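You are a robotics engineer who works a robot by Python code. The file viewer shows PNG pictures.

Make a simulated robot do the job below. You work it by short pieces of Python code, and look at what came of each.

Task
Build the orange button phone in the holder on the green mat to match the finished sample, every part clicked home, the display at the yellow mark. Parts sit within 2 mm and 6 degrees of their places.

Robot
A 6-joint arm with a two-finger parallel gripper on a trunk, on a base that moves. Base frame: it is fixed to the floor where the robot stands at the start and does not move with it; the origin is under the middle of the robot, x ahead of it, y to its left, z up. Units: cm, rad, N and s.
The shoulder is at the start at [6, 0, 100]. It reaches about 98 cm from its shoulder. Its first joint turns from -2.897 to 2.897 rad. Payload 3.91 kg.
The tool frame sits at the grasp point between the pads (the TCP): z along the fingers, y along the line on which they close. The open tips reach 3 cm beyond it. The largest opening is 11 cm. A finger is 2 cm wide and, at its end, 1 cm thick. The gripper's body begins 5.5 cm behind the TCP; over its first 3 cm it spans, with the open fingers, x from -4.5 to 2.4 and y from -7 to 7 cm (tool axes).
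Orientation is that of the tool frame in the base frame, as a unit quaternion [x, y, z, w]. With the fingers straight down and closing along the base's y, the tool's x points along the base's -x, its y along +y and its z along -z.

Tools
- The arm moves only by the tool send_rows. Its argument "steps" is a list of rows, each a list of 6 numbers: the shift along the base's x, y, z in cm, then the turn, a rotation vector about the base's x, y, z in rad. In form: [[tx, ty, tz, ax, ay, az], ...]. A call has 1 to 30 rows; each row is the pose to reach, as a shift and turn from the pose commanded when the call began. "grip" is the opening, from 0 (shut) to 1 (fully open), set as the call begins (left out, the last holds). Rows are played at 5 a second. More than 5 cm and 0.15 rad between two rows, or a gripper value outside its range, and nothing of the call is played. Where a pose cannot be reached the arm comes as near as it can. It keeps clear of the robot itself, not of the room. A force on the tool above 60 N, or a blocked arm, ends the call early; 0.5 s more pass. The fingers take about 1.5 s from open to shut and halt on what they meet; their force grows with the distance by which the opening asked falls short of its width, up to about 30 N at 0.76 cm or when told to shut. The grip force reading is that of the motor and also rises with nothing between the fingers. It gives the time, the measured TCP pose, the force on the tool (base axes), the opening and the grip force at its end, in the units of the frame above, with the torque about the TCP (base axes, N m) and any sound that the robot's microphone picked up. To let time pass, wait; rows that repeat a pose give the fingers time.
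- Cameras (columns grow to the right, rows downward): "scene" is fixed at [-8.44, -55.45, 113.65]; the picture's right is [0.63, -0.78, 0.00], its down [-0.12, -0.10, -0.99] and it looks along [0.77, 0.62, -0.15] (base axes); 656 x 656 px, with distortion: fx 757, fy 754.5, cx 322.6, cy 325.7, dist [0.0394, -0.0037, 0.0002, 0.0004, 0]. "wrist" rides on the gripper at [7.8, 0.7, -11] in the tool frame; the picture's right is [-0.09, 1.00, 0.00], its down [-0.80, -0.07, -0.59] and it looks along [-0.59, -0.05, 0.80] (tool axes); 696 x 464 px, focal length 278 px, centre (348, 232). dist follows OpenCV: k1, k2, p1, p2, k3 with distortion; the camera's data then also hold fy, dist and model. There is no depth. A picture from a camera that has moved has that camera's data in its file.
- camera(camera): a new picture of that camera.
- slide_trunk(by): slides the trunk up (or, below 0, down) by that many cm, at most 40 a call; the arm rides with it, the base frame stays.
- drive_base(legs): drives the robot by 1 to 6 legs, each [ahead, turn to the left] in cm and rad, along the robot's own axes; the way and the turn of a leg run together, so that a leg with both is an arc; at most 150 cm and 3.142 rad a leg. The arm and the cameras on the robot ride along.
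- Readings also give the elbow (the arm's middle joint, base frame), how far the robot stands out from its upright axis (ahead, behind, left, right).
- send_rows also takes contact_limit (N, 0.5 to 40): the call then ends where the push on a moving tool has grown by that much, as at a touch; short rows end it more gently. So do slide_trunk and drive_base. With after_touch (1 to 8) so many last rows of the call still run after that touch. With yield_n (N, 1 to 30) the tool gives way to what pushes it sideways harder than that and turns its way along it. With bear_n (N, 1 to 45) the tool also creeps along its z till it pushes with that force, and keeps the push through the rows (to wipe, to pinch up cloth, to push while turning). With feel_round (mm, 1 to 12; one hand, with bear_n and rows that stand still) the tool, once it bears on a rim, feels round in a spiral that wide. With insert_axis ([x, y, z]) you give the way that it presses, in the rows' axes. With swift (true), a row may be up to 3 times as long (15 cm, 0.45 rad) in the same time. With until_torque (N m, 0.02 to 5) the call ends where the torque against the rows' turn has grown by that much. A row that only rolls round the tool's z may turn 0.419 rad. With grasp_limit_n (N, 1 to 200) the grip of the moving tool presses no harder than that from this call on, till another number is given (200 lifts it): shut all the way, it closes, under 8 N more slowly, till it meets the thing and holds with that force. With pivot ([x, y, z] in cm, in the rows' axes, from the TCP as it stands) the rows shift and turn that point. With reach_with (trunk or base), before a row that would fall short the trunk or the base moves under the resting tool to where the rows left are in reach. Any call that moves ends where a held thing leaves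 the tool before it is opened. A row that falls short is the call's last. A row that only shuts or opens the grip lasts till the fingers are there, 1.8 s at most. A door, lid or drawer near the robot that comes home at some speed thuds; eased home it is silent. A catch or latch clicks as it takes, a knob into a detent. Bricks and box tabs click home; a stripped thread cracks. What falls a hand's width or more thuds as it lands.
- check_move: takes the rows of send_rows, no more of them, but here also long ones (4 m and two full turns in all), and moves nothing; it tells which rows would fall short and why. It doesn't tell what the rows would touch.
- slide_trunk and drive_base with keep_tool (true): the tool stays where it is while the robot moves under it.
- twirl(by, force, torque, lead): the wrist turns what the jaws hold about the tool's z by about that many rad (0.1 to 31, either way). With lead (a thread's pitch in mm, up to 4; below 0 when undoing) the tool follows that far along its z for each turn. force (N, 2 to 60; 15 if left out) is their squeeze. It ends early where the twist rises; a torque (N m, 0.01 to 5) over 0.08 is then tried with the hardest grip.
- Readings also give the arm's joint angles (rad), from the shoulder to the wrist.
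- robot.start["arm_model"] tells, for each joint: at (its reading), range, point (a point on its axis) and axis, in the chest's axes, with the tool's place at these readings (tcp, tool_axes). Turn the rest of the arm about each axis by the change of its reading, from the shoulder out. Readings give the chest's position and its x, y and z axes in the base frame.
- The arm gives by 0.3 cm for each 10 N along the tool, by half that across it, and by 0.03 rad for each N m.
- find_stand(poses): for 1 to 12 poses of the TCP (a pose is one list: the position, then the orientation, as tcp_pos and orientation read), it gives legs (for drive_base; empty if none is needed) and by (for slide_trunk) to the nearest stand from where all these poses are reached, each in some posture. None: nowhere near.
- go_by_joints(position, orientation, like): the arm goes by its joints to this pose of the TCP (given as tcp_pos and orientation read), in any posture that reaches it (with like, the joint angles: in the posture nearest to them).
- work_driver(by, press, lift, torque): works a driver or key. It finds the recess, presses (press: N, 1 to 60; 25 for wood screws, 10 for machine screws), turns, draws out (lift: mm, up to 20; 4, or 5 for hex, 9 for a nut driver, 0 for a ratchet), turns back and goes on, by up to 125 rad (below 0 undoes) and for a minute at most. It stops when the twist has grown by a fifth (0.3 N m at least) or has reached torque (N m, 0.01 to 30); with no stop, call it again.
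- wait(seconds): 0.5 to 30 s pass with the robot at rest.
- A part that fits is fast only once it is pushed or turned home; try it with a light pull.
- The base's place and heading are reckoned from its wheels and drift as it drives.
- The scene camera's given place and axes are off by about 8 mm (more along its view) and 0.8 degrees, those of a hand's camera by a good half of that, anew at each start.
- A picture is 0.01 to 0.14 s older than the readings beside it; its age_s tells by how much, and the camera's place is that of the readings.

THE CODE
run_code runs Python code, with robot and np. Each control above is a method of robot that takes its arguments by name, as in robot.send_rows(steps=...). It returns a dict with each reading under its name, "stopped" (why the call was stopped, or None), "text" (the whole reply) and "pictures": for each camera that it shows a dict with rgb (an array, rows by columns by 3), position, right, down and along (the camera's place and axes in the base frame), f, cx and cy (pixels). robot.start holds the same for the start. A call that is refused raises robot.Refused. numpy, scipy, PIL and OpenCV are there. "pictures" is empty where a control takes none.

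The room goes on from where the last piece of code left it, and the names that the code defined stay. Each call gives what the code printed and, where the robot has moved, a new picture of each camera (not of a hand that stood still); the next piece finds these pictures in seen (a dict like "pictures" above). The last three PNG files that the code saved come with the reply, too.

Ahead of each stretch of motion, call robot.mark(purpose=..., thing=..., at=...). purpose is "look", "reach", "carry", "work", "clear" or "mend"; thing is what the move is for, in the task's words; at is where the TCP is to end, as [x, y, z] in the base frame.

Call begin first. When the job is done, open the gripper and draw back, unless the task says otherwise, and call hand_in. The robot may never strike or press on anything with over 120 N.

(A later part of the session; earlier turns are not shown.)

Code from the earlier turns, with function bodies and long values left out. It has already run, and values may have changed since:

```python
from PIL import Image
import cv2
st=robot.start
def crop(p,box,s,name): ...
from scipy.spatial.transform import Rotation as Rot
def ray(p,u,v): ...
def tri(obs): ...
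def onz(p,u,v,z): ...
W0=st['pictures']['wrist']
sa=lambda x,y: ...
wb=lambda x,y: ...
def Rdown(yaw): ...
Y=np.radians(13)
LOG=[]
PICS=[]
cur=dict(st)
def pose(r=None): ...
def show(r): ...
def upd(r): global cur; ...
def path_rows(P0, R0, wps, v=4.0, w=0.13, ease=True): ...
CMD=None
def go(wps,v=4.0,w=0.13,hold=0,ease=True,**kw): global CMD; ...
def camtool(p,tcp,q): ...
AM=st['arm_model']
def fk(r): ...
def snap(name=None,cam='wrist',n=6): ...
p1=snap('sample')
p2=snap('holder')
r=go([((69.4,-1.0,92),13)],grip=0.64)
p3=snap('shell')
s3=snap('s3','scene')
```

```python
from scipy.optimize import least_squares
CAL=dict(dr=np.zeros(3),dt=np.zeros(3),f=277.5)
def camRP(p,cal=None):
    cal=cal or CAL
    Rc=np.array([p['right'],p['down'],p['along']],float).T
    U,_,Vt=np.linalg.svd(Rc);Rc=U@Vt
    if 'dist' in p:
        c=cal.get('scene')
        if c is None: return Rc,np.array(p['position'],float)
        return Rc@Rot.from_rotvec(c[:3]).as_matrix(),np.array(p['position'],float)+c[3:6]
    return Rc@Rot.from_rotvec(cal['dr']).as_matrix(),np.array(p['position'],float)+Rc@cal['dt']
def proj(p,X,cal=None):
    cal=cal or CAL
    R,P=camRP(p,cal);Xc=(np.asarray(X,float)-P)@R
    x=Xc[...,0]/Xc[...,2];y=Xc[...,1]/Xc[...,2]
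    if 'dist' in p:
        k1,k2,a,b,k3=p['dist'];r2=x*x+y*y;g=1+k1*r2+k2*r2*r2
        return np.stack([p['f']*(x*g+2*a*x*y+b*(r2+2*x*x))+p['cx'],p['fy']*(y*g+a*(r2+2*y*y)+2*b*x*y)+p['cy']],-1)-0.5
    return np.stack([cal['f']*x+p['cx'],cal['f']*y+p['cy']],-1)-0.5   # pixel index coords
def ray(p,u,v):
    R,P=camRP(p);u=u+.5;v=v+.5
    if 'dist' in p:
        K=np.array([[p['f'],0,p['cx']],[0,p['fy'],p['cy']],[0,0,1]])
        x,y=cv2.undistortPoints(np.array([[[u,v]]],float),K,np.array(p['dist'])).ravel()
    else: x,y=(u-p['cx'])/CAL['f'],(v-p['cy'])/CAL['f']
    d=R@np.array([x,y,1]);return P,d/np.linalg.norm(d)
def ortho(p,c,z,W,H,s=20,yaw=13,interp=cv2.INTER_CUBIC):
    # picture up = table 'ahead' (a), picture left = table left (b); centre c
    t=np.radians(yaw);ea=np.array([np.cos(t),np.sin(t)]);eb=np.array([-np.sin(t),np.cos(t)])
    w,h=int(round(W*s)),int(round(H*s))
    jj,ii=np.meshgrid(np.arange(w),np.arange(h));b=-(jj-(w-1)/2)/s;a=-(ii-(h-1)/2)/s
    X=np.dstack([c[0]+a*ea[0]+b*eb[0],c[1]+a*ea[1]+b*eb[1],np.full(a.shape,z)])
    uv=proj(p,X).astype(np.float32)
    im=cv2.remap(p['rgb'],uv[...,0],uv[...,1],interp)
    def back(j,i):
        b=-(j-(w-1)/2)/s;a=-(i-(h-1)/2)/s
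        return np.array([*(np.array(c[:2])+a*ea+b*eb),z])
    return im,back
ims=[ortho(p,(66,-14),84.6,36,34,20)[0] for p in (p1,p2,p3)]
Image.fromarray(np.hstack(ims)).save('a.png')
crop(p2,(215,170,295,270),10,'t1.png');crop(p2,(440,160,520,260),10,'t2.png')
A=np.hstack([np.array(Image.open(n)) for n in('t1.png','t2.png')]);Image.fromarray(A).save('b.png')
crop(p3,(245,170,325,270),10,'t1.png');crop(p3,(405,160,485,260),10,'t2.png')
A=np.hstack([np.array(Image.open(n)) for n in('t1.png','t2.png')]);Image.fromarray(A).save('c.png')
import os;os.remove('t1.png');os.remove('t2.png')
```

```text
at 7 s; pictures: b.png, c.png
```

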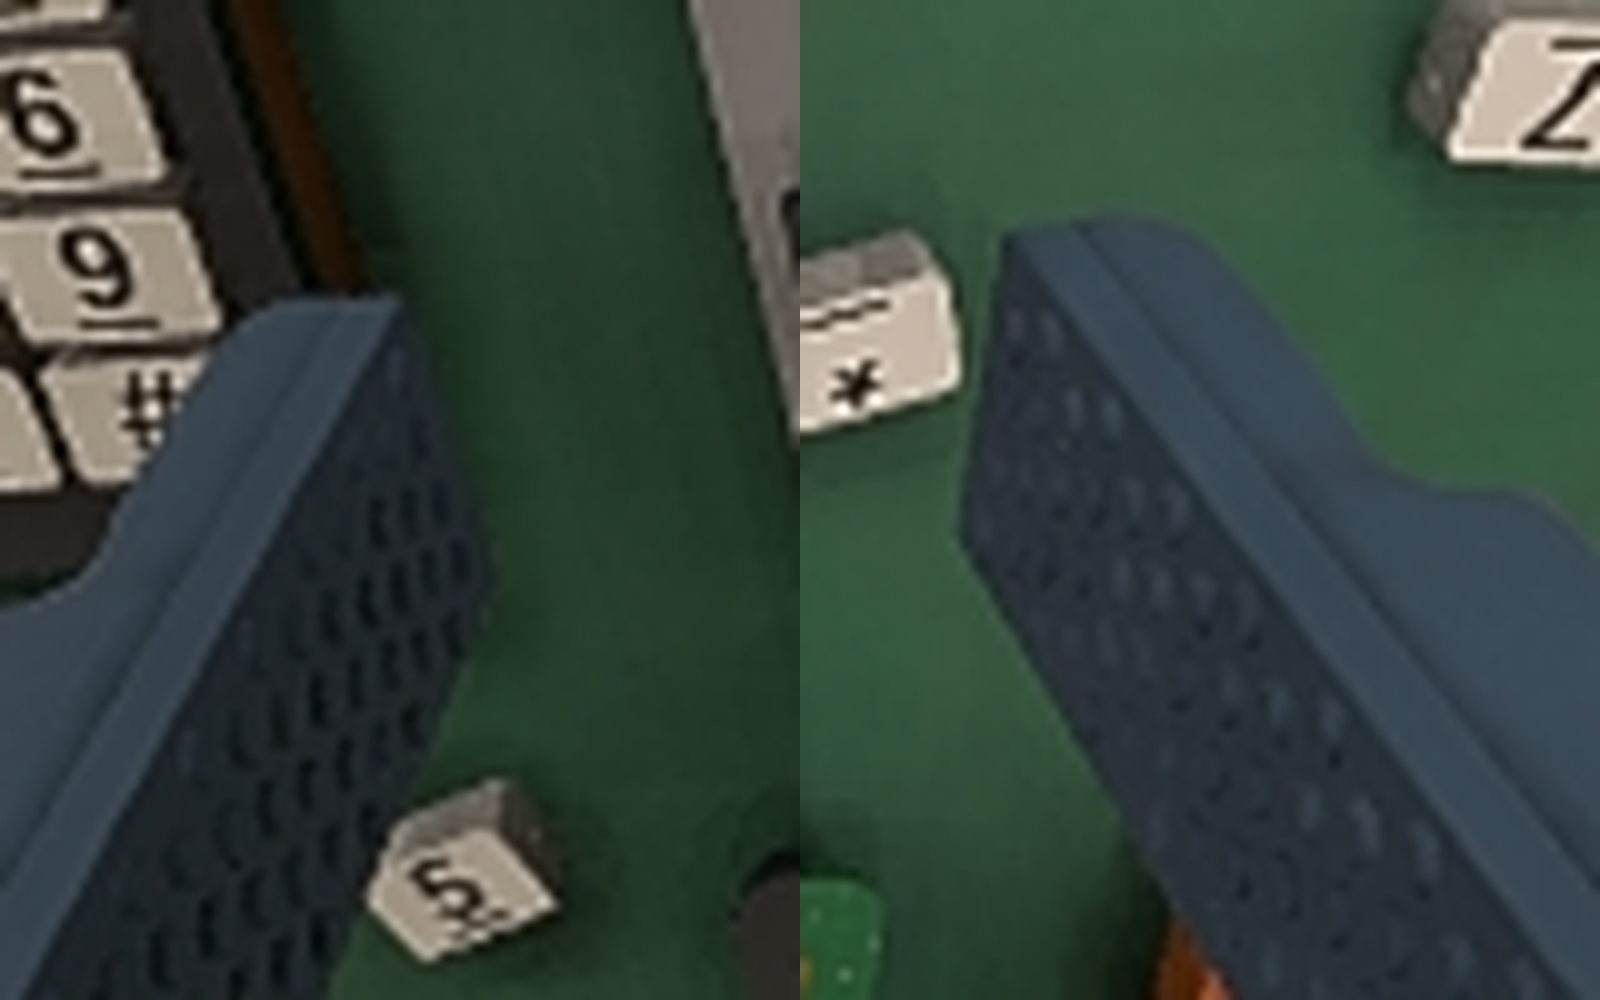

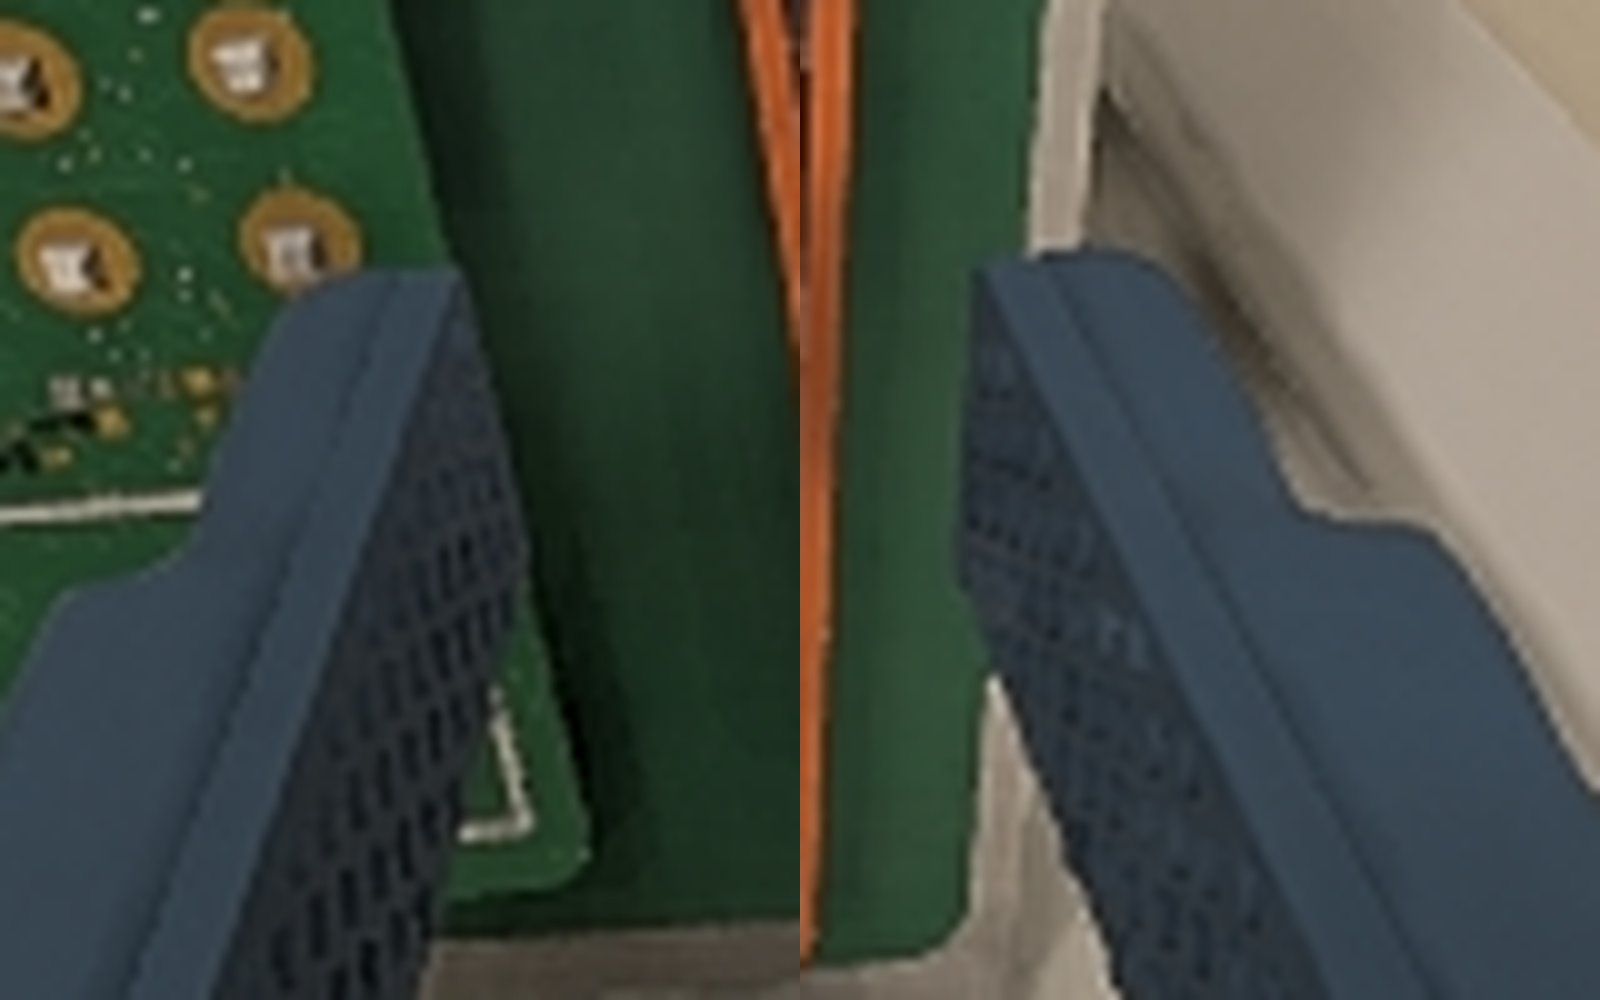

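View /workdir/runs/start0/a.png

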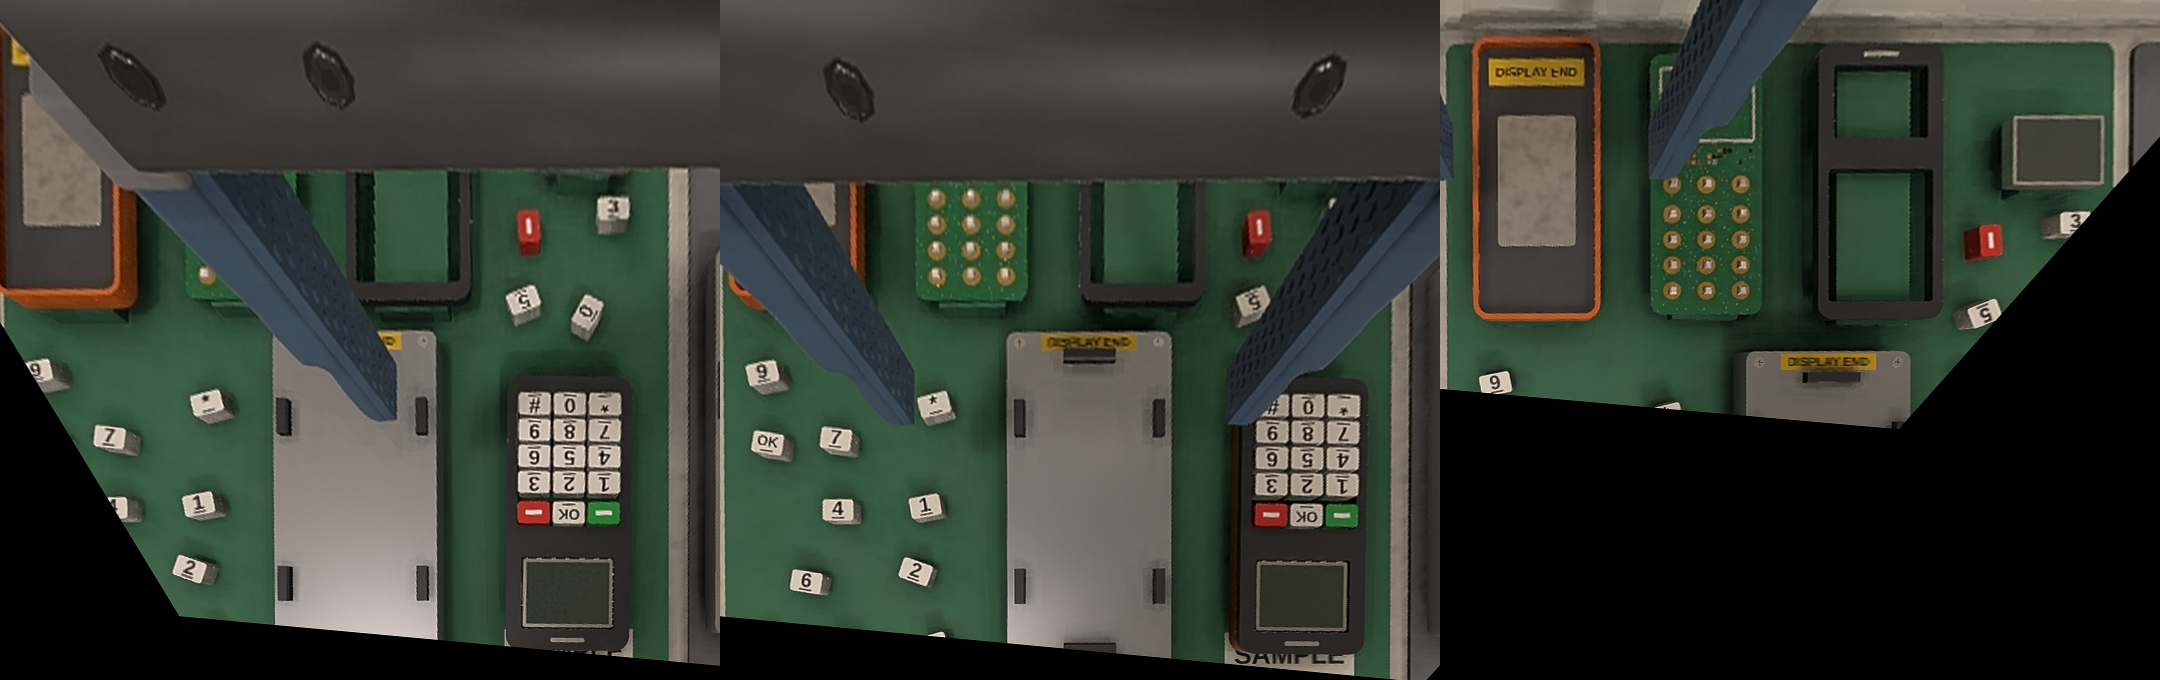

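```python
backs=[ortho(p,(66,-14),84.6,36,34,20)[1] for p in (p1,p2,p3)]
VP=[p1,p2,p3]
F0={'k9':[(40,371),(762,372),(1494,383)],'k7':[(108,436),(836,437)],'k*':[(205,402),(933,403)],'k1':[(198,503),(925,504)],'k2':[(189,568),(916,569)],
'k5':[(523,299),(1254,300),(1986,312)],'kred':[(528,227),(1259,228),(1990,240)],'k3':[(614,208),(2076,220)],'scrR':[(423,341),(1157,342),(1897,362)],'scrL':[(1019,343),(1759,363)],
'lab':[(1089,342),(1829,362)],'s0':[(570,404),(1308,406)],'s9':[(534,429),(1271,432)],'s1':[(603,483),(1341,486)],'s3':[(534,482),(1271,485)],'sOK':[(568,513),(1306,516)],'sred':[(533,512),(1270,515)],'sgr':[(603,513),(1341,516)],'spk':[(567,639),(1301,644)],'s*':[(604,406),(1342,408)],'s5':[(569,456),(1307,459)],
'dc1':[(525,561),(1258,564)],'dc2':[(612,627),(1346,630)]}
FE={}
for k,l in F0.items():
    FE[k]=[]
    for x,y in l:
        i=x//720;FE[k].append([VP[i],*proj(VP[i],backs[i](x-720*i,y))])
def gray(im): return cv2.cvtColor(im,cv2.COLOR_RGB2GRAY).astype(np.float32)
def refine(obs,size=0.8,srch=0.25,s=50,verbose=False):
    X,_=tri(obs)
    # reference: nearest view
    d=[(X-camRP(o[0])[1])@camRP(o[0])[0][:,2]/o[0]['f'] for o in obs];i0=int(np.argmin(d))
    c=onz(*obs[i0],X[2]);T,_=ortho(obs[i0][0],c,X[2],size,size,s);T=cv2.GaussianBlur(gray(T),(0,0),2);sc=[]
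    for i,o in enumerate(obs):
        if i==i0: continue
        c2=onz(*o,X[2]);I,bk=ortho(o[0],c2,X[2],size+2*srch+.6,size+2*srch+.6,s);I=cv2.GaussianBlur(gray(I),(0,0),2)
        m=int(.3*s);I2=I[m:-m,m:-m]
        C=cv2.matchTemplate(I2,T,cv2.TM_CCOEFF_NORMED);y,x=np.unravel_index(C.argmax(),C.shape);sc.append(round(float(C.max()),2))
        if 0<x<C.shape[1]-1 and 0<y<C.shape[0]-1:
            dx=.5*(C[y,x-1]-C[y,x+1])/(C[y,x-1]-2*C[y,x]+C[y,x+1]);dy=.5*(C[y-1,x]-C[y+1,x])/(C[y-1,x]-2*C[y,x]+C[y+1,x])
            o[1:]=list(proj(o[0],bk(m+x+dx+(T.shape[1]-1)/2,m+y+dy+(T.shape[0]-1)/2)))
    return sc
for it in range(2):
    for k,o in FE.items():
        sc=refine(o,0.7)
        if it: X,e=tri(o);print(k,X,np.round(e,3),sc)
def BA(FE,freef=False):
    ks=list(FE);X0=np.array([tri(FE[k])[0] for k in ks])
    def res(x):
        cal=dict(CAL,dr=x[:3],f=x[3] if freef else 277.5);X=x[4:].reshape(-1,3);r=[]
        for k,Xk in zip(ks,X):
            for p,u,v in FE[k]: r+=list(proj(p,Xk,cal)-[u,v])
        return np.r_[r,x[:3]/0.01*.15,(x[3]-277.5)*.01]
    s=least_squares(res,np.r_[CAL['dr'],277.5,X0.ravel()],loss='soft_l1',f_scale=.2)
    cov=np.linalg.pinv(s.jac.T@s.jac)*np.mean(res(s.x)**2)*2
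    print('dr deg',np.degrees(s.x[:3]),'+-',np.degrees(np.sqrt(np.diag(cov)[:3])),'f',s.x[3],'rms',np.sqrt(np.mean(res(s.x)**2)))
    return s.x,dict(zip(ks,s.x[4:].reshape(-1,3)))
x,XX=BA(FE);x2,_=BA(FE,True)
for k in XX: print(k,XX[k])
```

```text
k9 [60.499  0.314 85.431] [0.081 0.084 0.026] [0.2, 0.94]
k7 [58.311 -3.517 85.135] [0.041 0.041] [0.96]
k* [60.943 -7.848 85.25 ] [0.035 0.035] [0.96]
k1 [56.106 -8.548 85.177] [0.052 0.052] [0.96]
k2 [52.924 -8.801 85.149] [0.063 0.063] [0.97]
k5 [ 69.086 -21.809  85.483] [0.042 0.015 0.034] [0.91, 0.94]
kred [ 72.455 -21.188  85.523] [0.043 0.011 0.041] [0.98, 0.99]
k3 [ 74.279 -24.906  85.568] [0.049 0.049] [0.62]
scrR [ 65.705 -17.733  85.978] [0.055 0.031 0.046] [0.8, 0.59]
scrL [ 64.16  -11.481  86.017] [0.013 0.013] [0.87]
lab [ 64.943 -14.644  85.99 ] [0.005 0.005] [0.95]
s0 [ 64.282 -25.107  86.151] [0.047 0.047] [0.94]
s9 [ 62.809 -23.749  86.116] [0.047 0.047] [0.96]
s1 [ 61.09  -27.403  86.136] [0.05 0.05] [0.97]
s3 [ 60.434 -24.296  86.087] [0.054 0.054] [0.96]
sOK [ 59.383 -26.146  86.105] [0.06 0.06] [0.96]
sred [ 59.066 -24.565  86.105] [0.059 0.059] [0.98]
sgr [ 59.729 -27.714  86.154] [0.061 0.061] [0.98]
spk [ 53.688 -27.431  85.752] [0.08 0.08] [0.99]
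s* [ 64.519 -26.649  86.192] [0.048 0.048] [0.95]
s5 [ 61.959 -25.599  86.112] [0.05 0.05] [0.93]
dc1 [ 56.83  -24.682  85.779] [0.062 0.062] [0.94]
dc2 [ 54.715 -29.36   85.784] [0.077 0.077] [0.94]
dr deg [-0.998  0.017 -0.535] +- [0.586 0.588 0.173] f 277.4999999998756 rms 0.4645563217756637
dr deg [-1.14   0.83  -0.406] +- [0.289 0.247 0.085] f 296.65683136156497 rms 0.285452289159925
k9 [60.704  0.236 85.495]
k7 [58.517 -3.492 85.138]
k* [61.178 -7.826 85.332]
k1 [56.35  -8.543 85.138]
k2 [53.163 -8.796 85.01 ]
k5 [ 69.506 -21.733  85.707]
kred [ 72.858 -21.084  85.804]
k3 [ 74.715 -24.801  85.869]
scrR [ 66.07  -17.684  86.153]
scrL [ 64.514 -11.427  86.24 ]
lab [ 65.322 -14.591  86.183]
s0 [ 64.618 -25.07   86.377]
s9 [ 63.137 -23.725  86.31 ]
s1 [ 61.439 -27.386  86.327]
s3 [ 60.767 -24.292  86.246]
sOK [ 59.725 -26.147  86.265]
sred [ 59.4   -24.572  86.246]
sgr [ 60.078 -27.706  86.334]
spk [ 54.066 -27.467  85.876]
s* [ 64.864 -26.608  86.43 ]
s5 [ 62.298 -25.58   86.303]
dc1 [ 57.173 -24.709  85.888]
dc2 [ 55.097 -29.37   85.947]
at 7 s; pictures: none, as the robot has not moved
```

```python
FE['k9']=FE['k9'][1:];FE.pop('k3',None);FE['scrR']=FE['scrR'][1:]
for nm,l in {'pA':[(937,276),(1672,290)],'pB':[(971,276),(1706,290)],'pC':[(1005,276),(1740,290)],'pD':[(937,198),(1671,213)],'pE':[(1006,198),(1741,213)]}.items():
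    FE[nm]=[[VP[x//720],*proj(VP[x//720],backs[x//720](x%720,y))] for x,y in l];print(nm,refine(FE[nm],1.1))
for p in VP:
    R,P=camRP(p);Pf,Rf=p['fk'];print(p['name'],Rf.inv().apply(P-Pf),np.degrees(Rot.from_matrix(Rf.inv().as_matrix()@R@camtool(W0,st['tcp_pos'],st['orientation'])[1].T).as_rotvec()))
x,XX=BA(FE);x2,X2=BA(FE,True)
cal=dict(CAL,dr=x[:3])
for k in XX: print(k,XX[k],[(p['name'],(proj(p,XX[k],cal)-[u,v]).round(2).tolist()) for p,u,v in FE[k]])
```

```text
pA [0.82]
pB [0.77]
pC [0.76]
pD [0.8]
pE [0.8]
sample [  7.804   0.647 -11.016] [-0.047 -0.162  0.019]
holder [  7.936   0.685 -11.027] [-0.038 -0.048  0.124]
shell [  7.838   0.706 -11.075] [-0.109  0.015 -0.   ]
dr deg [-1.529 -0.116 -0.61 ] +- [0.529 0.755 0.214] f 277.4999999998418 rms 0.5047113723584872
dr deg [-1.721  0.843 -0.424] +- [0.173 0.23  0.076] f 305.50007471734324 rms 0.22285057036068262
k9 [60.951  0.213 85.453] [('holder', [-4.19, 0.26]), ('shell', [0.18, -0.12])]
k7 [58.715 -3.474 85.118] [('sample', [0.01, 0.17]), ('holder', [-0.01, -0.17])]
k* [61.373 -7.83  85.359] [('sample', [0.01, 0.26]), ('holder', [-0.01, -0.27])]
k1 [56.539 -8.545 85.114] [('sample', [-0.01, -0.09]), ('holder', [0.01, 0.09])]
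k2 [53.346 -8.795 84.95 ] [('sample', [-0.02, -0.45]), ('holder', [0.02, 0.49])]
k5 [ 69.67  -21.755  85.818] [('sample', [-0.09, 0.07]), ('holder', [0.66, -0.74]), ('shell', [-0.08, 0.1])]
kred [ 73.031 -21.107  85.954] [('sample', [-0.05, -0.05]), ('holder', [0.54, -0.88]), ('shell', [-0.12, 0.35])]
scrR [ 66.221 -17.669  86.27 ] [('holder', [0.14, -0.48]), ('shell', [-0.08, 0.16])]
scrL [ 64.671 -11.446  86.289] [('holder', [-0.2, 0.5]), ('shell', [0.11, -0.16])]
lab [ 65.482 -14.609  86.251] [('holder', [-0.04, 0.06]), ('shell', [0.03, -0.04])]
s0 [ 64.773 -25.097  86.508] [('sample', [0.01, 0.11]), ('holder', [-0.01, -0.11])]
s9 [ 63.297 -23.754  86.421] [('sample', [0.01, 0.09]), ('holder', [-0.01, -0.09])]
s1 [ 61.594 -27.409  86.437] [('sample', [-0.0, -0.02]), ('holder', [0.0, 0.02])]
s3 [ 60.928 -24.32   86.336] [('sample', [-0.01, -0.08]), ('holder', [0.01, 0.08])]
sOK [ 59.884 -26.172  86.353] [('sample', [-0.01, -0.23]), ('holder', [0.01, 0.24])]
sred [ 59.562 -24.599  86.324] [('sample', [-0.01, -0.21]), ('holder', [0.01, 0.22])]
sgr [ 60.234 -27.727  86.432] [('sample', [-0.01, -0.24]), ('holder', [0.01, 0.25])]
spk [ 54.237 -27.488  85.921] [('sample', [-0.02, -0.88]), ('holder', [0.02, 1.55])]
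s* [ 65.014 -26.633  86.569] [('sample', [0.01, 0.09]), ('holder', [-0.01, -0.09])]
s5 [ 62.454 -25.606  86.414] [('sample', [0.0, 0.01]), ('holder', [-0.0, -0.01])]
dc1 [ 57.34  -24.736  85.945] [('sample', [-0.02, -0.38]), ('holder', [0.02, 0.41])]
dc2 [ 55.264 -29.385  86.01 ] [('sample', [-0.02, -0.81]), ('holder', [0.02, 1.26])]
pA [67.011 -6.818 86.27 ] [('holder', [-0.23, 0.88]), ('shell', [0.12, -0.18])]
pB [67.392 -8.356 86.235] [('holder', [-0.2, 0.74]), ('shell', [0.11, -0.18])]
pC [67.765 -9.892 86.224] [('holder', [-0.18, 0.65]), ('shell', [0.11, -0.18])]
pD [70.435 -5.953 86.376] [('holder', [-0.08, 0.12]), ('shell', [0.05, -0.08])]
pE [71.253 -9.129 86.288] [('holder', [-0.05, 0.08]), ('shell', [0.03, -0.05])]
at 7 s; pictures: none, as the robot has not moved
```

```python
Rm=camtool(W0,st['tcp_pos'],st['orientation'])[1];U,_,Vt=np.linalg.svd(Rm);Rm=U@Vt
tm=np.array([7.8,0.7,-11.0])
for p,r in zip(VP,LOG[1:]):
    R,P=camRP(p);Rt=Rot.from_matrix(R@Rm.T)
    r2=dict(r);r2['chest position']=[8.17,-0.1,99.97];r2['chest axes']=np.eye(3).tolist()
    Pf,Rf=fk(r2)
    print(p['name'],'cam',P-Rt.apply(tm),np.degrees((Rt*Rot.from_quat([0,1,0,0]).inv()).as_rotvec()),'fk',Pf,np.degrees((Rf*Rot.from_quat([0,1,0,0]).inv()).as_rotvec()),'read',r['tcp_pos'],r['chest position'],r['chest axes'],r['joint angles'])
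def BA2(FE,sp=0.08,sr=0.1,freef=False,k1=False):
    ks=list(FE);X0=np.array([tri(FE[k])[0] for k in ks]);views=[]
    for k in ks:
        for o in FE[k]:
            if not any(o[0] is v for v in views): views.append(o[0])
    nv=len(views);RP=[camRP(v,dict(CAL,dr=np.zeros(3))) for v in views]
    def res(x):
        X=x[5+6*nv:].reshape(-1,3);D=x[5:5+6*nv].reshape(nv,6);r=[];f=x[3] if freef else 277.5
        Rs=[Rot.from_rotvec(D[i,3:]).as_matrix()@RP[i][0]@Rot.from_rotvec(x[:3]).as_matrix() for i in range(nv)]
        for k,Xk in zip(ks,X):
            for p,u,v in FE[k]:
                i=[j for j in range(nv) if views[j] is p][0];Xc=(Xk-RP[i][1]-D[i,:3])@Rs[i];xy=Xc[:2]/Xc[2]
                if k1: xy=xy*(1+x[4]*xy@xy)
                r+=list((f*xy+[347.5,231.5]-[u,v])/.15)
        return np.r_[r,x[:3]/0.008,(x[3]-277.5)*.01,x[4],D[:,:3].ravel()/sp,D[:,3:].ravel()/np.radians(sr)]
    s=least_squares(res,np.r_[0,0,0,277.5,0,np.zeros(6*nv),X0.ravel()],loss='soft_l1',f_scale=2)
    x=s.x;print('cost',s.cost,'dr',np.degrees(x[:3]),'f',x[3],'k1',x[4]);D=x[5:5+6*nv].reshape(nv,6);print(np.c_[D[:,:3],np.degrees(D[:,3:])])
    return x,dict(zip(ks,x[5+6*nv:].reshape(-1,3)))
for kw in [dict(),dict(freef=True),dict(k1=True),dict(k1=True,sp=.01,sr=.01),dict(k1=True,freef=True,sp=.01,sr=.01)]:
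    x,XX=BA2(FE,**kw);print(kw,[round(XX[k][2],2) for k in ['k9','k7','k*','k1','k2','k5','kred','s0','s1','sOK','spk']])
```

```text
sample cam [ 61.913 -25.415  92.925] [-0.241 -0.04  12.836] fk [ 61.885 -25.381  92.893] [-0.307  0.11  12.849] read [61.79, -25.29, 92.86] [8.16, -0.1, 99.97] [[1.0, 0.0001, -0.0001], [-0.0001, 1.0, 0.0], [0.0001, 0.0, 1.0]] [0.485, 0.501, 0.0, 1.735, -0.007, 0.904, -0.705]
holder cam [ 59.651 -15.309  92.403] [-0.33   0.043 12.723] fk [ 59.781 -15.262  92.375] [-0.374  0.081 12.842] read [59.78, -15.23, 92.28] [8.16, -0.1, 99.97] [[1.0, 0.0001, -0.0001], [-0.0001, 1.0, 0.0], [0.0001, 0.0, 1.0]] [0.318, 0.387, 0.0, 1.943, -0.009, 0.81, -0.536]
shell cam [69.16  -0.89  91.956] [-0.283  0.174 13.041] fk [69.216 -0.913 91.88 ] [-0.391  0.14  13.036] read [69.23, -0.75, 91.79] [8.16, -0.1, 99.98] [[1.0, 0.0001, -0.0001], [-0.0001, 1.0, 0.0], [0.0001, 0.0, 1.0]] [0.012, 0.538, 0.0, 1.703, -0.009, 0.902, -0.234]
cost 8.290003761602431 dr [0.145 0.064 0.01 ] f 277.50000000042746 k1 -1.0897258546070855e-13
[[ 0.078 -0.021 -0.051  0.052 -0.032 -0.015]
 [-0.019  0.02   0.017 -0.088 -0.     0.077]
 [-0.054  0.001  0.032  0.032  0.04  -0.058]]
{} [np.float64(85.51), np.float64(85.43), np.float64(85.46), np.float64(85.41), np.float64(85.38), np.float64(85.47), np.float64(85.49), np.float64(86.1), np.float64(86.07), np.float64(86.07), np.float64(85.76)]
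cost 8.020977172013968 dr [ 0.01   0.263 -0.   ] f 283.05067505867555 k1 -8.686687281833279e-13
[[ 0.06  -0.029 -0.026  0.052 -0.034 -0.014]
 [-0.004  0.017 -0.004 -0.083 -0.004  0.078]
 [-0.055  0.011  0.03   0.037  0.04  -0.054]]
{'freef': True} [np.float64(85.3), np.float64(85.23), np.float64(85.24), np.float64(85.22), np.float64(85.22), np.float64(85.16), np.float64(85.16), np.float64(85.83), np.float64(85.82), np.float64(85.83), np.float64(85.55)]
cost 8.256133185798408 dr [0.148 0.07  0.005] f 277.49999999845284 k1 -0.0004375672993728409
[[ 0.077 -0.025 -0.052  0.053 -0.034 -0.01 ]
 [-0.017  0.021  0.017 -0.078  0.003  0.08 ]
 [-0.055  0.004  0.033  0.024  0.038 -0.066]]
{'k1': True} [np.float64(85.5), np.float64(85.44), np.float64(85.47), np.float64(85.42), np.float64(85.4), np.float64(85.47), np.float64(85.49), np.float64(86.1), np.float64(86.08), np.float64(86.08), np.float64(85.77)]
cost 35.113216308300025 dr [0.884 0.284 0.135] f 277.5000000050267 k1 0.0011002174324710248
[[ 0.105 -0.007 -0.003  0.    -0.006 -0.001]
 [-0.006  0.006  0.001 -0.002  0.001  0.004]
 [-0.019  0.     0.002  0.002  0.005 -0.003]]
{'k1': True, 'sp': 0.01, 'sr': 0.01} [np.float64(85.44), np.float64(85.33), np.float64(85.35), np.float64(85.34), np.float64(85.33), np.float64(85.26), np.float64(85.25), np.float64(85.96), np.float64(85.96), np.float64(85.99), np.float64(85.73)]
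cost 28.1295333913454 dr [-0.337  0.63  -0.134] f 291.86789726140626 k1 0.0017841837511735474
[[ 0.041 -0.03   0.002 -0.003 -0.007 -0.007]
 [-0.003  0.01  -0.001 -0.001  0.     0.006]
 [-0.024  0.008 -0.001  0.004  0.007  0.002]]
{'k1': True, 'freef': True, 'sp': 0.01, 'sr': 0.01} [np.float64(84.93), np.float64(84.75), np.float64(84.77), np.float64(84.76), np.float64(84.76), np.float64(84.67), np.float64(84.65), np.float64(85.36), np.float64(85.38), np.float64(85.41), np.float64(85.16)]
at 7 s; pictures: none, as the robot has not moved
```

```python
import copy
def setpose(p,P,R):
    q=dict(p);Rc=R.as_matrix()@Rm;q['position']=P+R.apply(tm);q['right'],q['down'],q['along']=Rc.T;return q
def fkfix(r):
    r2=dict(r);r2['chest position']=[8.17,-0.1,r['chest position'][2] if abs(r['chest position'][2]-99.97)>.15 else 99.97];r2['chest axes']=np.eye(3).tolist();return fk(r2)
def camtcp(p):
    Rc=np.array([p['right'],p['down'],p['along']],float).T;Rt=Rot.from_matrix(Rc@Rm.T);return np.array(p['position'])-Rt.apply(tm),Rt
cmds=[(62,-25.5,93),(60,-15.3,92.5),(69.4,-1,92)]
for nm,f in [('cam',lambda i:camtcp(VP[i])),('fk',lambda i:fkfix(LOG[i+1])),('read',lambda i:pose(LOG[i+1])),('cmd',lambda i:(np.array(cmds[i]),Rdown(Y))),('cmdpos_fkrot',lambda i:(np.array(cmds[i]),fkfix(LOG[i+1])[1]))]:
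    V2=[setpose(VP[i],*f(i)) for i in range(3)]
    F2={k:[[V2[[j for j in range(3) if VP[j] is o[0]][0]],o[1],o[2]] for o in l] for k,l in FE.items()}
    print('==',nm);x,XX=BA2(F2,sp=.03,sr=.04);print([round(float(XX[k][2]),2) for k in ['k9','k7','k*','k1','k2','k5','kred','s0','s1','sOK','spk']])
```

```text
== cam
cost 15.685567192745577 dr [0.593 0.203 0.096] f 277.5000000155537 k1 -3.8877076584638967e-13
[[ 0.084 -0.017 -0.026  0.02  -0.025 -0.002]
 [-0.014  0.015  0.008 -0.034  0.003  0.039]
 [-0.043  0.002  0.016  0.014  0.027 -0.035]]
[85.46, 85.41, 85.42, 85.41, 85.4, 85.35, 85.34, 86.02, 86.01, 86.03, 85.76]
== fk
cost 12.980277756892807 dr [0.667 0.061 0.307] f 277.4999999963848 k1 1.4209364570415108e-12
[[ 0.006 -0.025 -0.031  0.011  0.001 -0.059]
 [ 0.     0.01   0.01  -0.027  0.006  0.056]
 [-0.006  0.014  0.018  0.016 -0.002  0.   ]]
[85.42, 85.4, 85.41, 85.42, 85.43, 85.33, 85.33, 86.01, 86.02, 86.04, 85.78]
== read
cost 16.115510645607046 dr [ 0.54  -0.167  0.178] f 277.4999999944548 k1 2.1442002201148387e-12
[[-0.028  0.026 -0.023  0.023  0.013  0.047]
 [ 0.002 -0.013  0.01  -0.051 -0.002  0.025]
 [ 0.025 -0.011  0.012  0.022 -0.008 -0.12 ]]
[85.25, 85.14, 85.2, 85.18, 85.17, 85.21, 85.21, 85.9, 85.9, 85.91, 85.63]
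== cmd
cost 26.297966987569836 dr [ 0.942 -0.299  0.335] f 277.4999999984662 k1 1.0237806915077297e-12
[[-0.047 -0.065 -0.032  0.     0.012 -0.08 ]
 [ 0.019  0.01   0.014 -0.042  0.     0.155]
 [ 0.02   0.042  0.015  0.04  -0.007 -0.018]]
[85.48, 85.47, 85.48, 85.49, 85.51, 85.37, 85.36, 86.06, 86.08, 86.11, 85.87]
== cmdpos_fkrot
cost 17.126022574604974 dr [0.692 0.024 0.448] f 277.5000000031178 k1 -9.42187426966122e-13
[[-0.042 -0.056 -0.034  0.002  0.02  -0.068]
 [ 0.018  0.009  0.011 -0.027 -0.004  0.067]
 [ 0.018  0.038  0.02   0.027 -0.011 -0.002]]
[85.54, 85.52, 85.52, 85.52, 85.53, 85.42, 85.41, 86.1, 86.1, 86.13, 85.87]
at 7 s; pictures: none, as the robot has not moved
```

```python
FT=[((1,-5.5,3),(254.5,199.2)),((-1,-5.5,3),(263.8,227.5)),((1,5.5,3),(459.8,182.8)),((-1,5.5,3),(455.5,213.5)),
((1,-3.51,3),(290.7,196.1)),((-1,-3.51,3),(297.7,226.5)),((1,3.51,3),(422,186.3)),((-1,3.51,3),(420.2,218))]
def projtool(X,dr,t):
    Xc=(np.array(X,float)-t)@(Rm@Rot.from_rotvec(dr).as_matrix());return 277.5*Xc[...,:2]/Xc[...,2:]+[347.5,231.5]
for dr0 in [None,np.radians([0.6,0.1,0.2]),np.zeros(3)]:
    def res(x):
        dr=x[4:7] if dr0 is None else dr0
        return np.concatenate([projtool((X[0]*x[3],X[1],X[2]),dr,x[:3])-uv for X,uv in FT]+[x[4:7]*10])
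    s=least_squares(res,np.r_[tm,1,0,0,0]);print(s.x[:4],np.degrees(s.x[4:]),res(s.x)[:16].round(1))
crop(s3,(310,320,440,460),8,'a.png')
```

```text
[  7.622   0.183 -10.416   0.961] [ 1.826 -0.048 -0.079] [ 0.2 -0.1  0.   0.8  0.5  0.2 -0.1  0.9  0.   0.2 -0.2 -0.6 -0.1 -0.3 -0.5 -1. ]
[  7.914   0.16  -10.25    0.972] [0. 0. 0.] [ 0.   0.3  0.2  1.1  0.6 -0.2 -0.2  0.5 -0.1  0.5 -0.  -0.4 -0.  -0.5 -0.5 -1.3]
[  8.048   0.207 -10.168   0.977] [0. 0. 0.] [ 0.  -0.   0.3  0.7  0.7  0.2 -0.3  0.9 -0.1  0.2 -0.1 -0.7  0.  -0.3 -0.6 -1.1]
at 7 s; pictures: a.png
```

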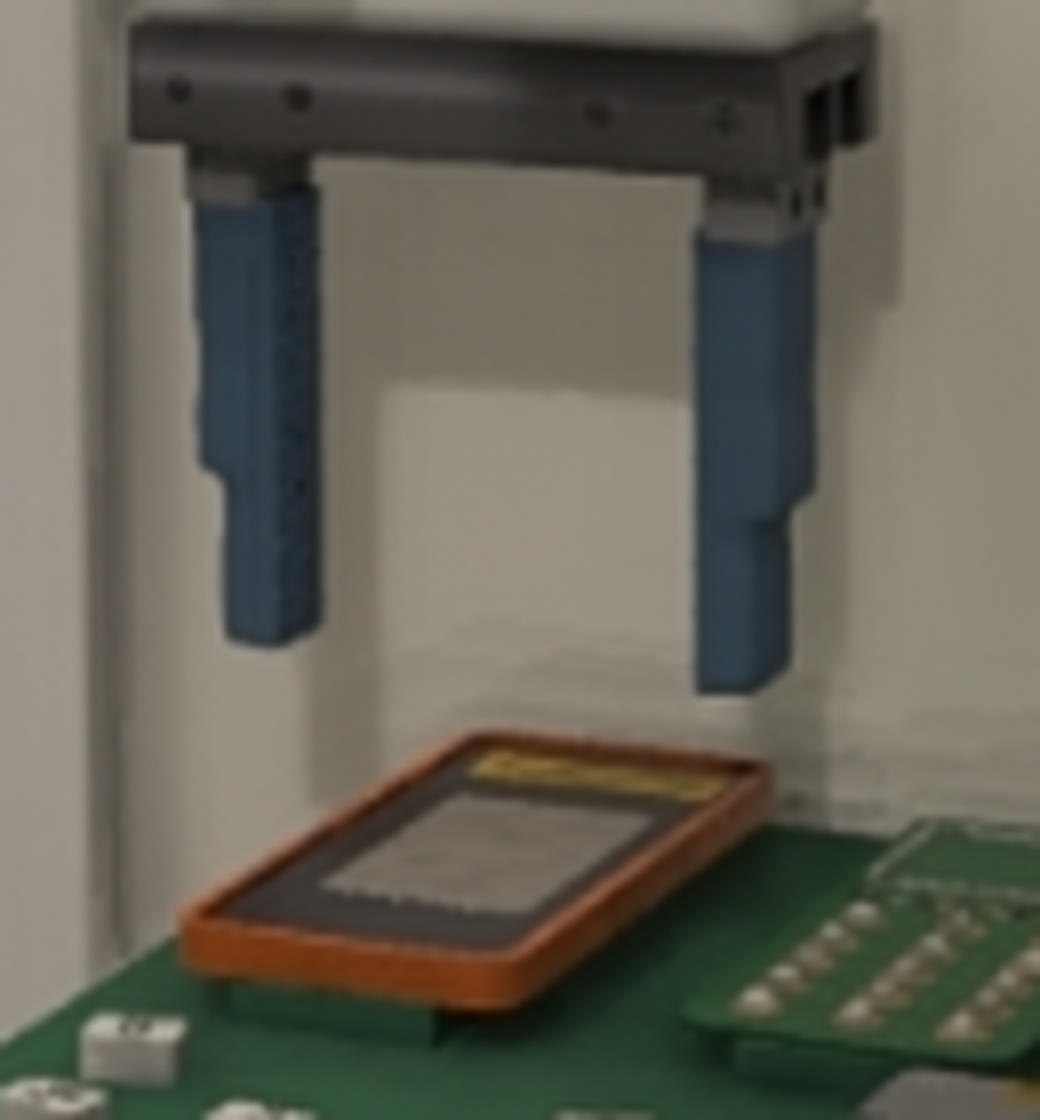

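```python
from scipy.ndimage import map_coordinates,gaussian_filter1d
def edge_pts(img,a,b,n=20,hw=3,ch=None,sign=0):
    a=np.array(a,float);b=np.array(b,float);d=(b-a)/np.linalg.norm(b-a);nr=np.array([-d[1],d[0]]);out=[]
    I=img.astype(float);ts=np.arange(-hw,hw+.01,.1)
    for f in np.linspace(0,1,n):
        c=a+f*(b-a);pr=0
        for k in (-1,0,1):
            pts=c+k*d+ts[:,None]*nr
            pr=pr+np.stack([map_coordinates(I[...,j],[pts[:,1],pts[:,0]],order=1) for j in range(3)],1)
        g=gaussian_filter1d(pr,6,axis=0,order=1,mode='nearest')
        g=np.linalg.norm(g,axis=1) if ch is None else (g@np.array(ch,float))
        i=g.argmax()
        if 0<i<len(ts)-1: out.append(c+ts[i]*nr)
    return np.array(out)
dr0=np.radians([0.6,0.1,0.2]);t0=np.array([7.914,0.16,-10.25])
ED=[]
vis=[]
for p,o in [(p2,5.5),(p3,3.51),(p1,5.5)]:
    im=cv2.resize(p['rgb'][170:310,190:540],None,fx=4,fy=4,interpolation=cv2.INTER_CUBIC)
    for sy in (-1,1):
        for sx,z1,z2 in ((1,2.6,-3.8),(-1,2.6,-1.5)):
            a=projtool((sx*.97,sy*o,z1),dr0,t0);b=projtool((sx*.97,sy*o,z2),dr0,t0)
            e=edge_pts(p['rgb'],a,b,30,2.5);ED.append((sx,sy*o,e))
            for q in e: cv2.circle(im,(int((q[0]-190+.5)*4),int((q[1]-170+.5)*4)),1,(255,255,0),-1)
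    vis.append(im)
Image.fromarray(np.vstack(vis[:2])).save('a.png')
eb=edge_pts(p3['rgb'],(240,305.5),(480,290.5),40,4);eb2=edge_pts(p3['rgb'],(150,384),(600,363.5),40,4)
print(np.polyfit(eb[:,0],eb[:,1],1),np.polyfit(eb2[:,0],eb2[:,1],1))
def linedist(e,a,b):
    d=(b-a)/np.linalg.norm(b-a);return (e-a)@np.array([-d[1],d[0]])
def res(x):
    dr=x[4:7];t=x[:3];r=[]
    for sx,y,e in ED: r.append(.4*linedist(e,projtool((sx*x[3],y+np.sign(y)*x[7],3),dr,t),projtool((sx*x[3],y+np.sign(y)*x[7],-3),dr,t)))
    for X,uv in FT: r.append((projtool((X[0]*x[3],X[1]+np.sign(X[1])*x[7],X[2]),dr,t)-uv)*(1 if X[0]>0 else .5))
    r.append(.4*linedist(eb,projtool((x[8],-3,-5.5),dr,t),projtool((x[8],3,-5.5),dr,t)))
    return np.concatenate(r+[x[4:7]*10])
s=least_squares(res,np.r_[t0,1,dr0,0,2],loss='soft_l1',f_scale=.1);print(s.x[:4],np.degrees(s.x[4:7]),s.x[7:],np.median(abs(res(s.x))))
```

```text
[ -0.059 318.143] [ -0.047 389.979]
[  8.029   0.185 -10.389   0.975] [0.434 0.014 0.1  ] [0.059 2.334] 0.03355487877696897
at 7 s; pictures: a.png
```

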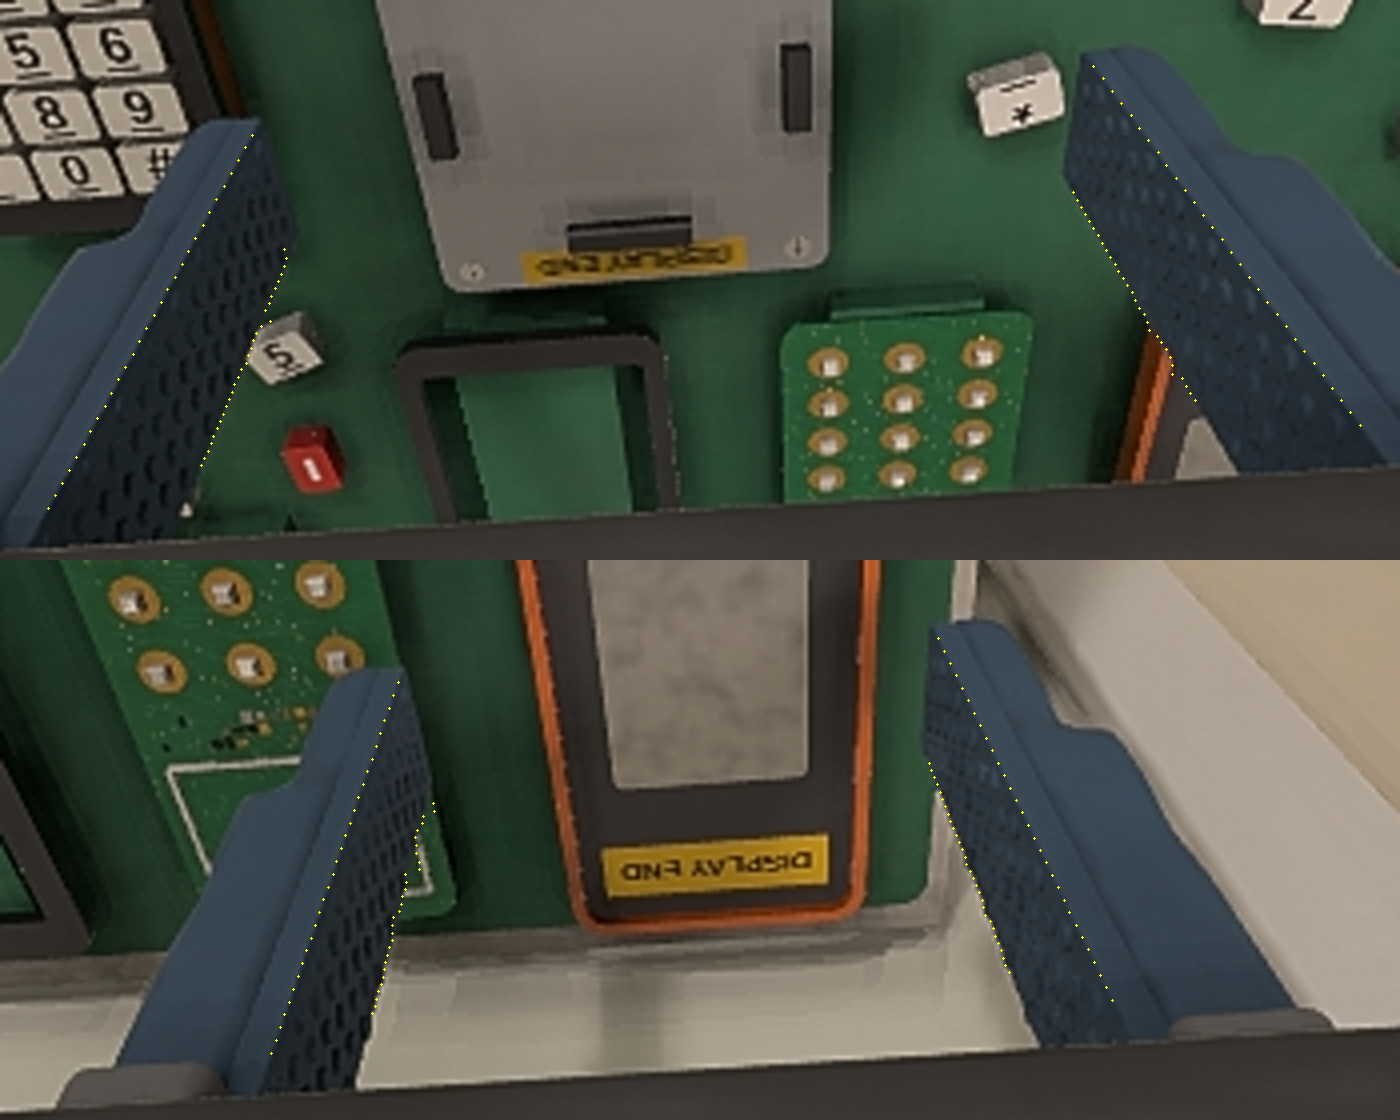

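```python
MT=dict(t=np.array([8.0,0.185,-10.36]),dr=np.radians([0.47,0.03,0.12]))
def fused(p,r):
    a=fkfix(r);b=camtcp(p);c=pose(r)
    P=.5*a[0]+.27*b[0]+.23*c[0];R=Rot.from_quat([a[1].as_quat(),b[1].as_quat(),c[1].as_quat()]).mean([.5,.3,.2])
    return P,R
for i,p in enumerate(VP): p['P0'],p['R0']=fused(p,LOG[i+1]);p['P'],p['R']=p['P0'].copy(),p['R0']
SC=np.zeros(6)
def camRP(p,cal=None):
    if 'dist' in p:
        Rc=np.array([p['right'],p['down'],p['along']],float).T;U,_,Vt=np.linalg.svd(Rc)
        return U@Vt@Rot.from_rotvec(SC[:3]).as_matrix(),np.array(p['position'],float)+SC[3:]
    return p['R'].as_matrix()@Rm@Rot.from_rotvec(MT['dr']).as_matrix(),p['P']+p['R'].apply(MT['t'])
_snap=snap
def snap(name=None,cam='wrist',n=6):
    p=_snap(name,cam,n)
    if cam=='wrist':
        p['P0'],p['R0']=fused(p,cur);p['P'],p['R']=p['P0'].copy(),p['R0'];p['cmd']=CMD
    return p
def BA3(FE,sp=0.035,sr=0.05,groups=None):
    ks=list(FE);X0=np.array([tri(FE[k])[0] for k in ks]);views=[]
    for k in ks:
        for o in FE[k]:
            if not any(o[0] is v for v in views): views.append(o[0])
    nv=len(views);vi=[];ki=[];uv=[]
    for j,k in enumerate(ks):
        for p,u,v in FE[k]: vi.append([i for i in range(nv) if views[i] is p][0]);ki.append(j);uv.append((u,v))
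    vi=np.array(vi);ki=np.array(ki);uv=np.array(uv);G=[[ks.index(k) for k in g if k in ks] for g in (groups or [])]
    def res(x):
        D=x[:6*nv].reshape(nv,6);X=x[6*nv:].reshape(-1,3);r=np.zeros_like(uv)
        for i,v in enumerate(views):
            v['P']=v['P0']+D[i,:3];v['R']=Rot.from_rotvec(D[i,3:])*v['R0'];m=vi==i;r[m]=proj(v,X[ki[m]])-uv[m]
        return np.concatenate([r.ravel()/.15,D[:,:3].ravel()/sp,D[:,3:].ravel()/np.radians(sr)]+[(X[g,2]-X[g,2].mean())/.02 for g in G])
    s=least_squares(res,np.r_[np.zeros(6*nv),X0.ravel()],loss='soft_l1',f_scale=2);res(s.x)
    D=s.x[:6*nv].reshape(nv,6);print('cost',round(s.cost,1))
    for v,d in zip(views,D): print(' ',v['name'],d[:3],np.degrees(d[3:]))
    return dict(zip(ks,s.x[6*nv:].reshape(-1,3)))
GR=[['k9','k7','k*','k1','k2','k5','kred'],['s0','s9','s1','s3','sOK','sred','sgr','s*','s5'],['scrR','scrL','lab']]
XX=BA3(FE,groups=GR)
for k in XX: print(k,XX[k],end='; ')
def grid(im,back,c,W,H,s,step=1,yaw=13,col=(255,255,0)):
    im=im.copy();h,w=im.shape[:2]
    for k in np.arange(-int(W/2/step),int(W/2/step)+1):
        x=int(round((w-1)/2-k*step*s));cv2.line(im,(x,0),(x,8),col,1);cv2.line(im,(x,h-8),(x,h),col,1);cv2.putText(im,'%g'%(k*step),(x-6,22),0,.4,col,1)
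    for k in np.arange(-int(H/2/step),int(H/2/step)+1):
        y=int(round((h-1)/2-k*step*s));cv2.line(im,(0,y),(8,y),col,1);cv2.line(im,(w-8,y),(w,y),col,1);cv2.putText(im,'%g'%(k*step),(10,y+4),0,.4,col,1)
    return im
def ov(p,c,z,W,H,s,yaw=13):
    im,bk=ortho(p,c,z,W,H,s,yaw);return grid(im,bk,c,W,H,s)
Image.fromarray(np.hstack([ov(p,(58.3,-15.9),85.6,9,16,70) for p in (p1,p2)])).save('a.png')
Image.fromarray(np.hstack([ov(p,(69.6,-1.4),85.9,8,15,70) for p in (p1,p3)])).save('b.png')
```

```text
cost 12.4
  holder [ 0.02  -0.018 -0.038] [ 0.017 -0.021 -0.016]
  shell [-0.021  0.015  0.011] [-0.055  0.011  0.029]
  sample [0.001 0.003 0.024] [ 0.019  0.004 -0.029]
k9 [60.296 -0.233 84.741]; k7 [58.041 -4.317 84.729]; k* [60.657 -8.52  84.739]; k1 [55.876 -9.219 84.732]; k2 [52.738 -9.464 84.73 ]; k5 [ 68.849 -22.324  84.726]; kred [ 72.219 -21.71   84.729]; scrR [ 65.451 -18.221  85.293]; scrL [ 63.976 -12.029  85.282]; lab [ 64.748 -15.179  85.27 ]; s0 [ 64.065 -25.606  85.397]; s9 [ 62.583 -24.244  85.396]; s1 [ 60.881 -27.898  85.394]; s3 [ 60.212 -24.786  85.394]; sOK [ 59.169 -26.636  85.398]; sred [ 58.852 -25.055  85.408]; sgr [ 59.525 -28.214  85.408]; spk [ 53.478 -27.909  85.115]; s* [ 64.319 -27.156  85.403]; s5 [ 61.738 -26.09   85.39 ]; dc1 [ 56.613 -25.166  85.123]; dc2 [ 54.502 -29.845  85.112]; pA [66.413 -7.407 85.068]; pB [66.771 -8.959 85.048]; pC [ 67.123 -10.505  85.05 ]; pD [69.906 -6.555 85.059]; pE [70.666 -9.763 84.984];
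at 7 s; pictures: a.png, b.png
```

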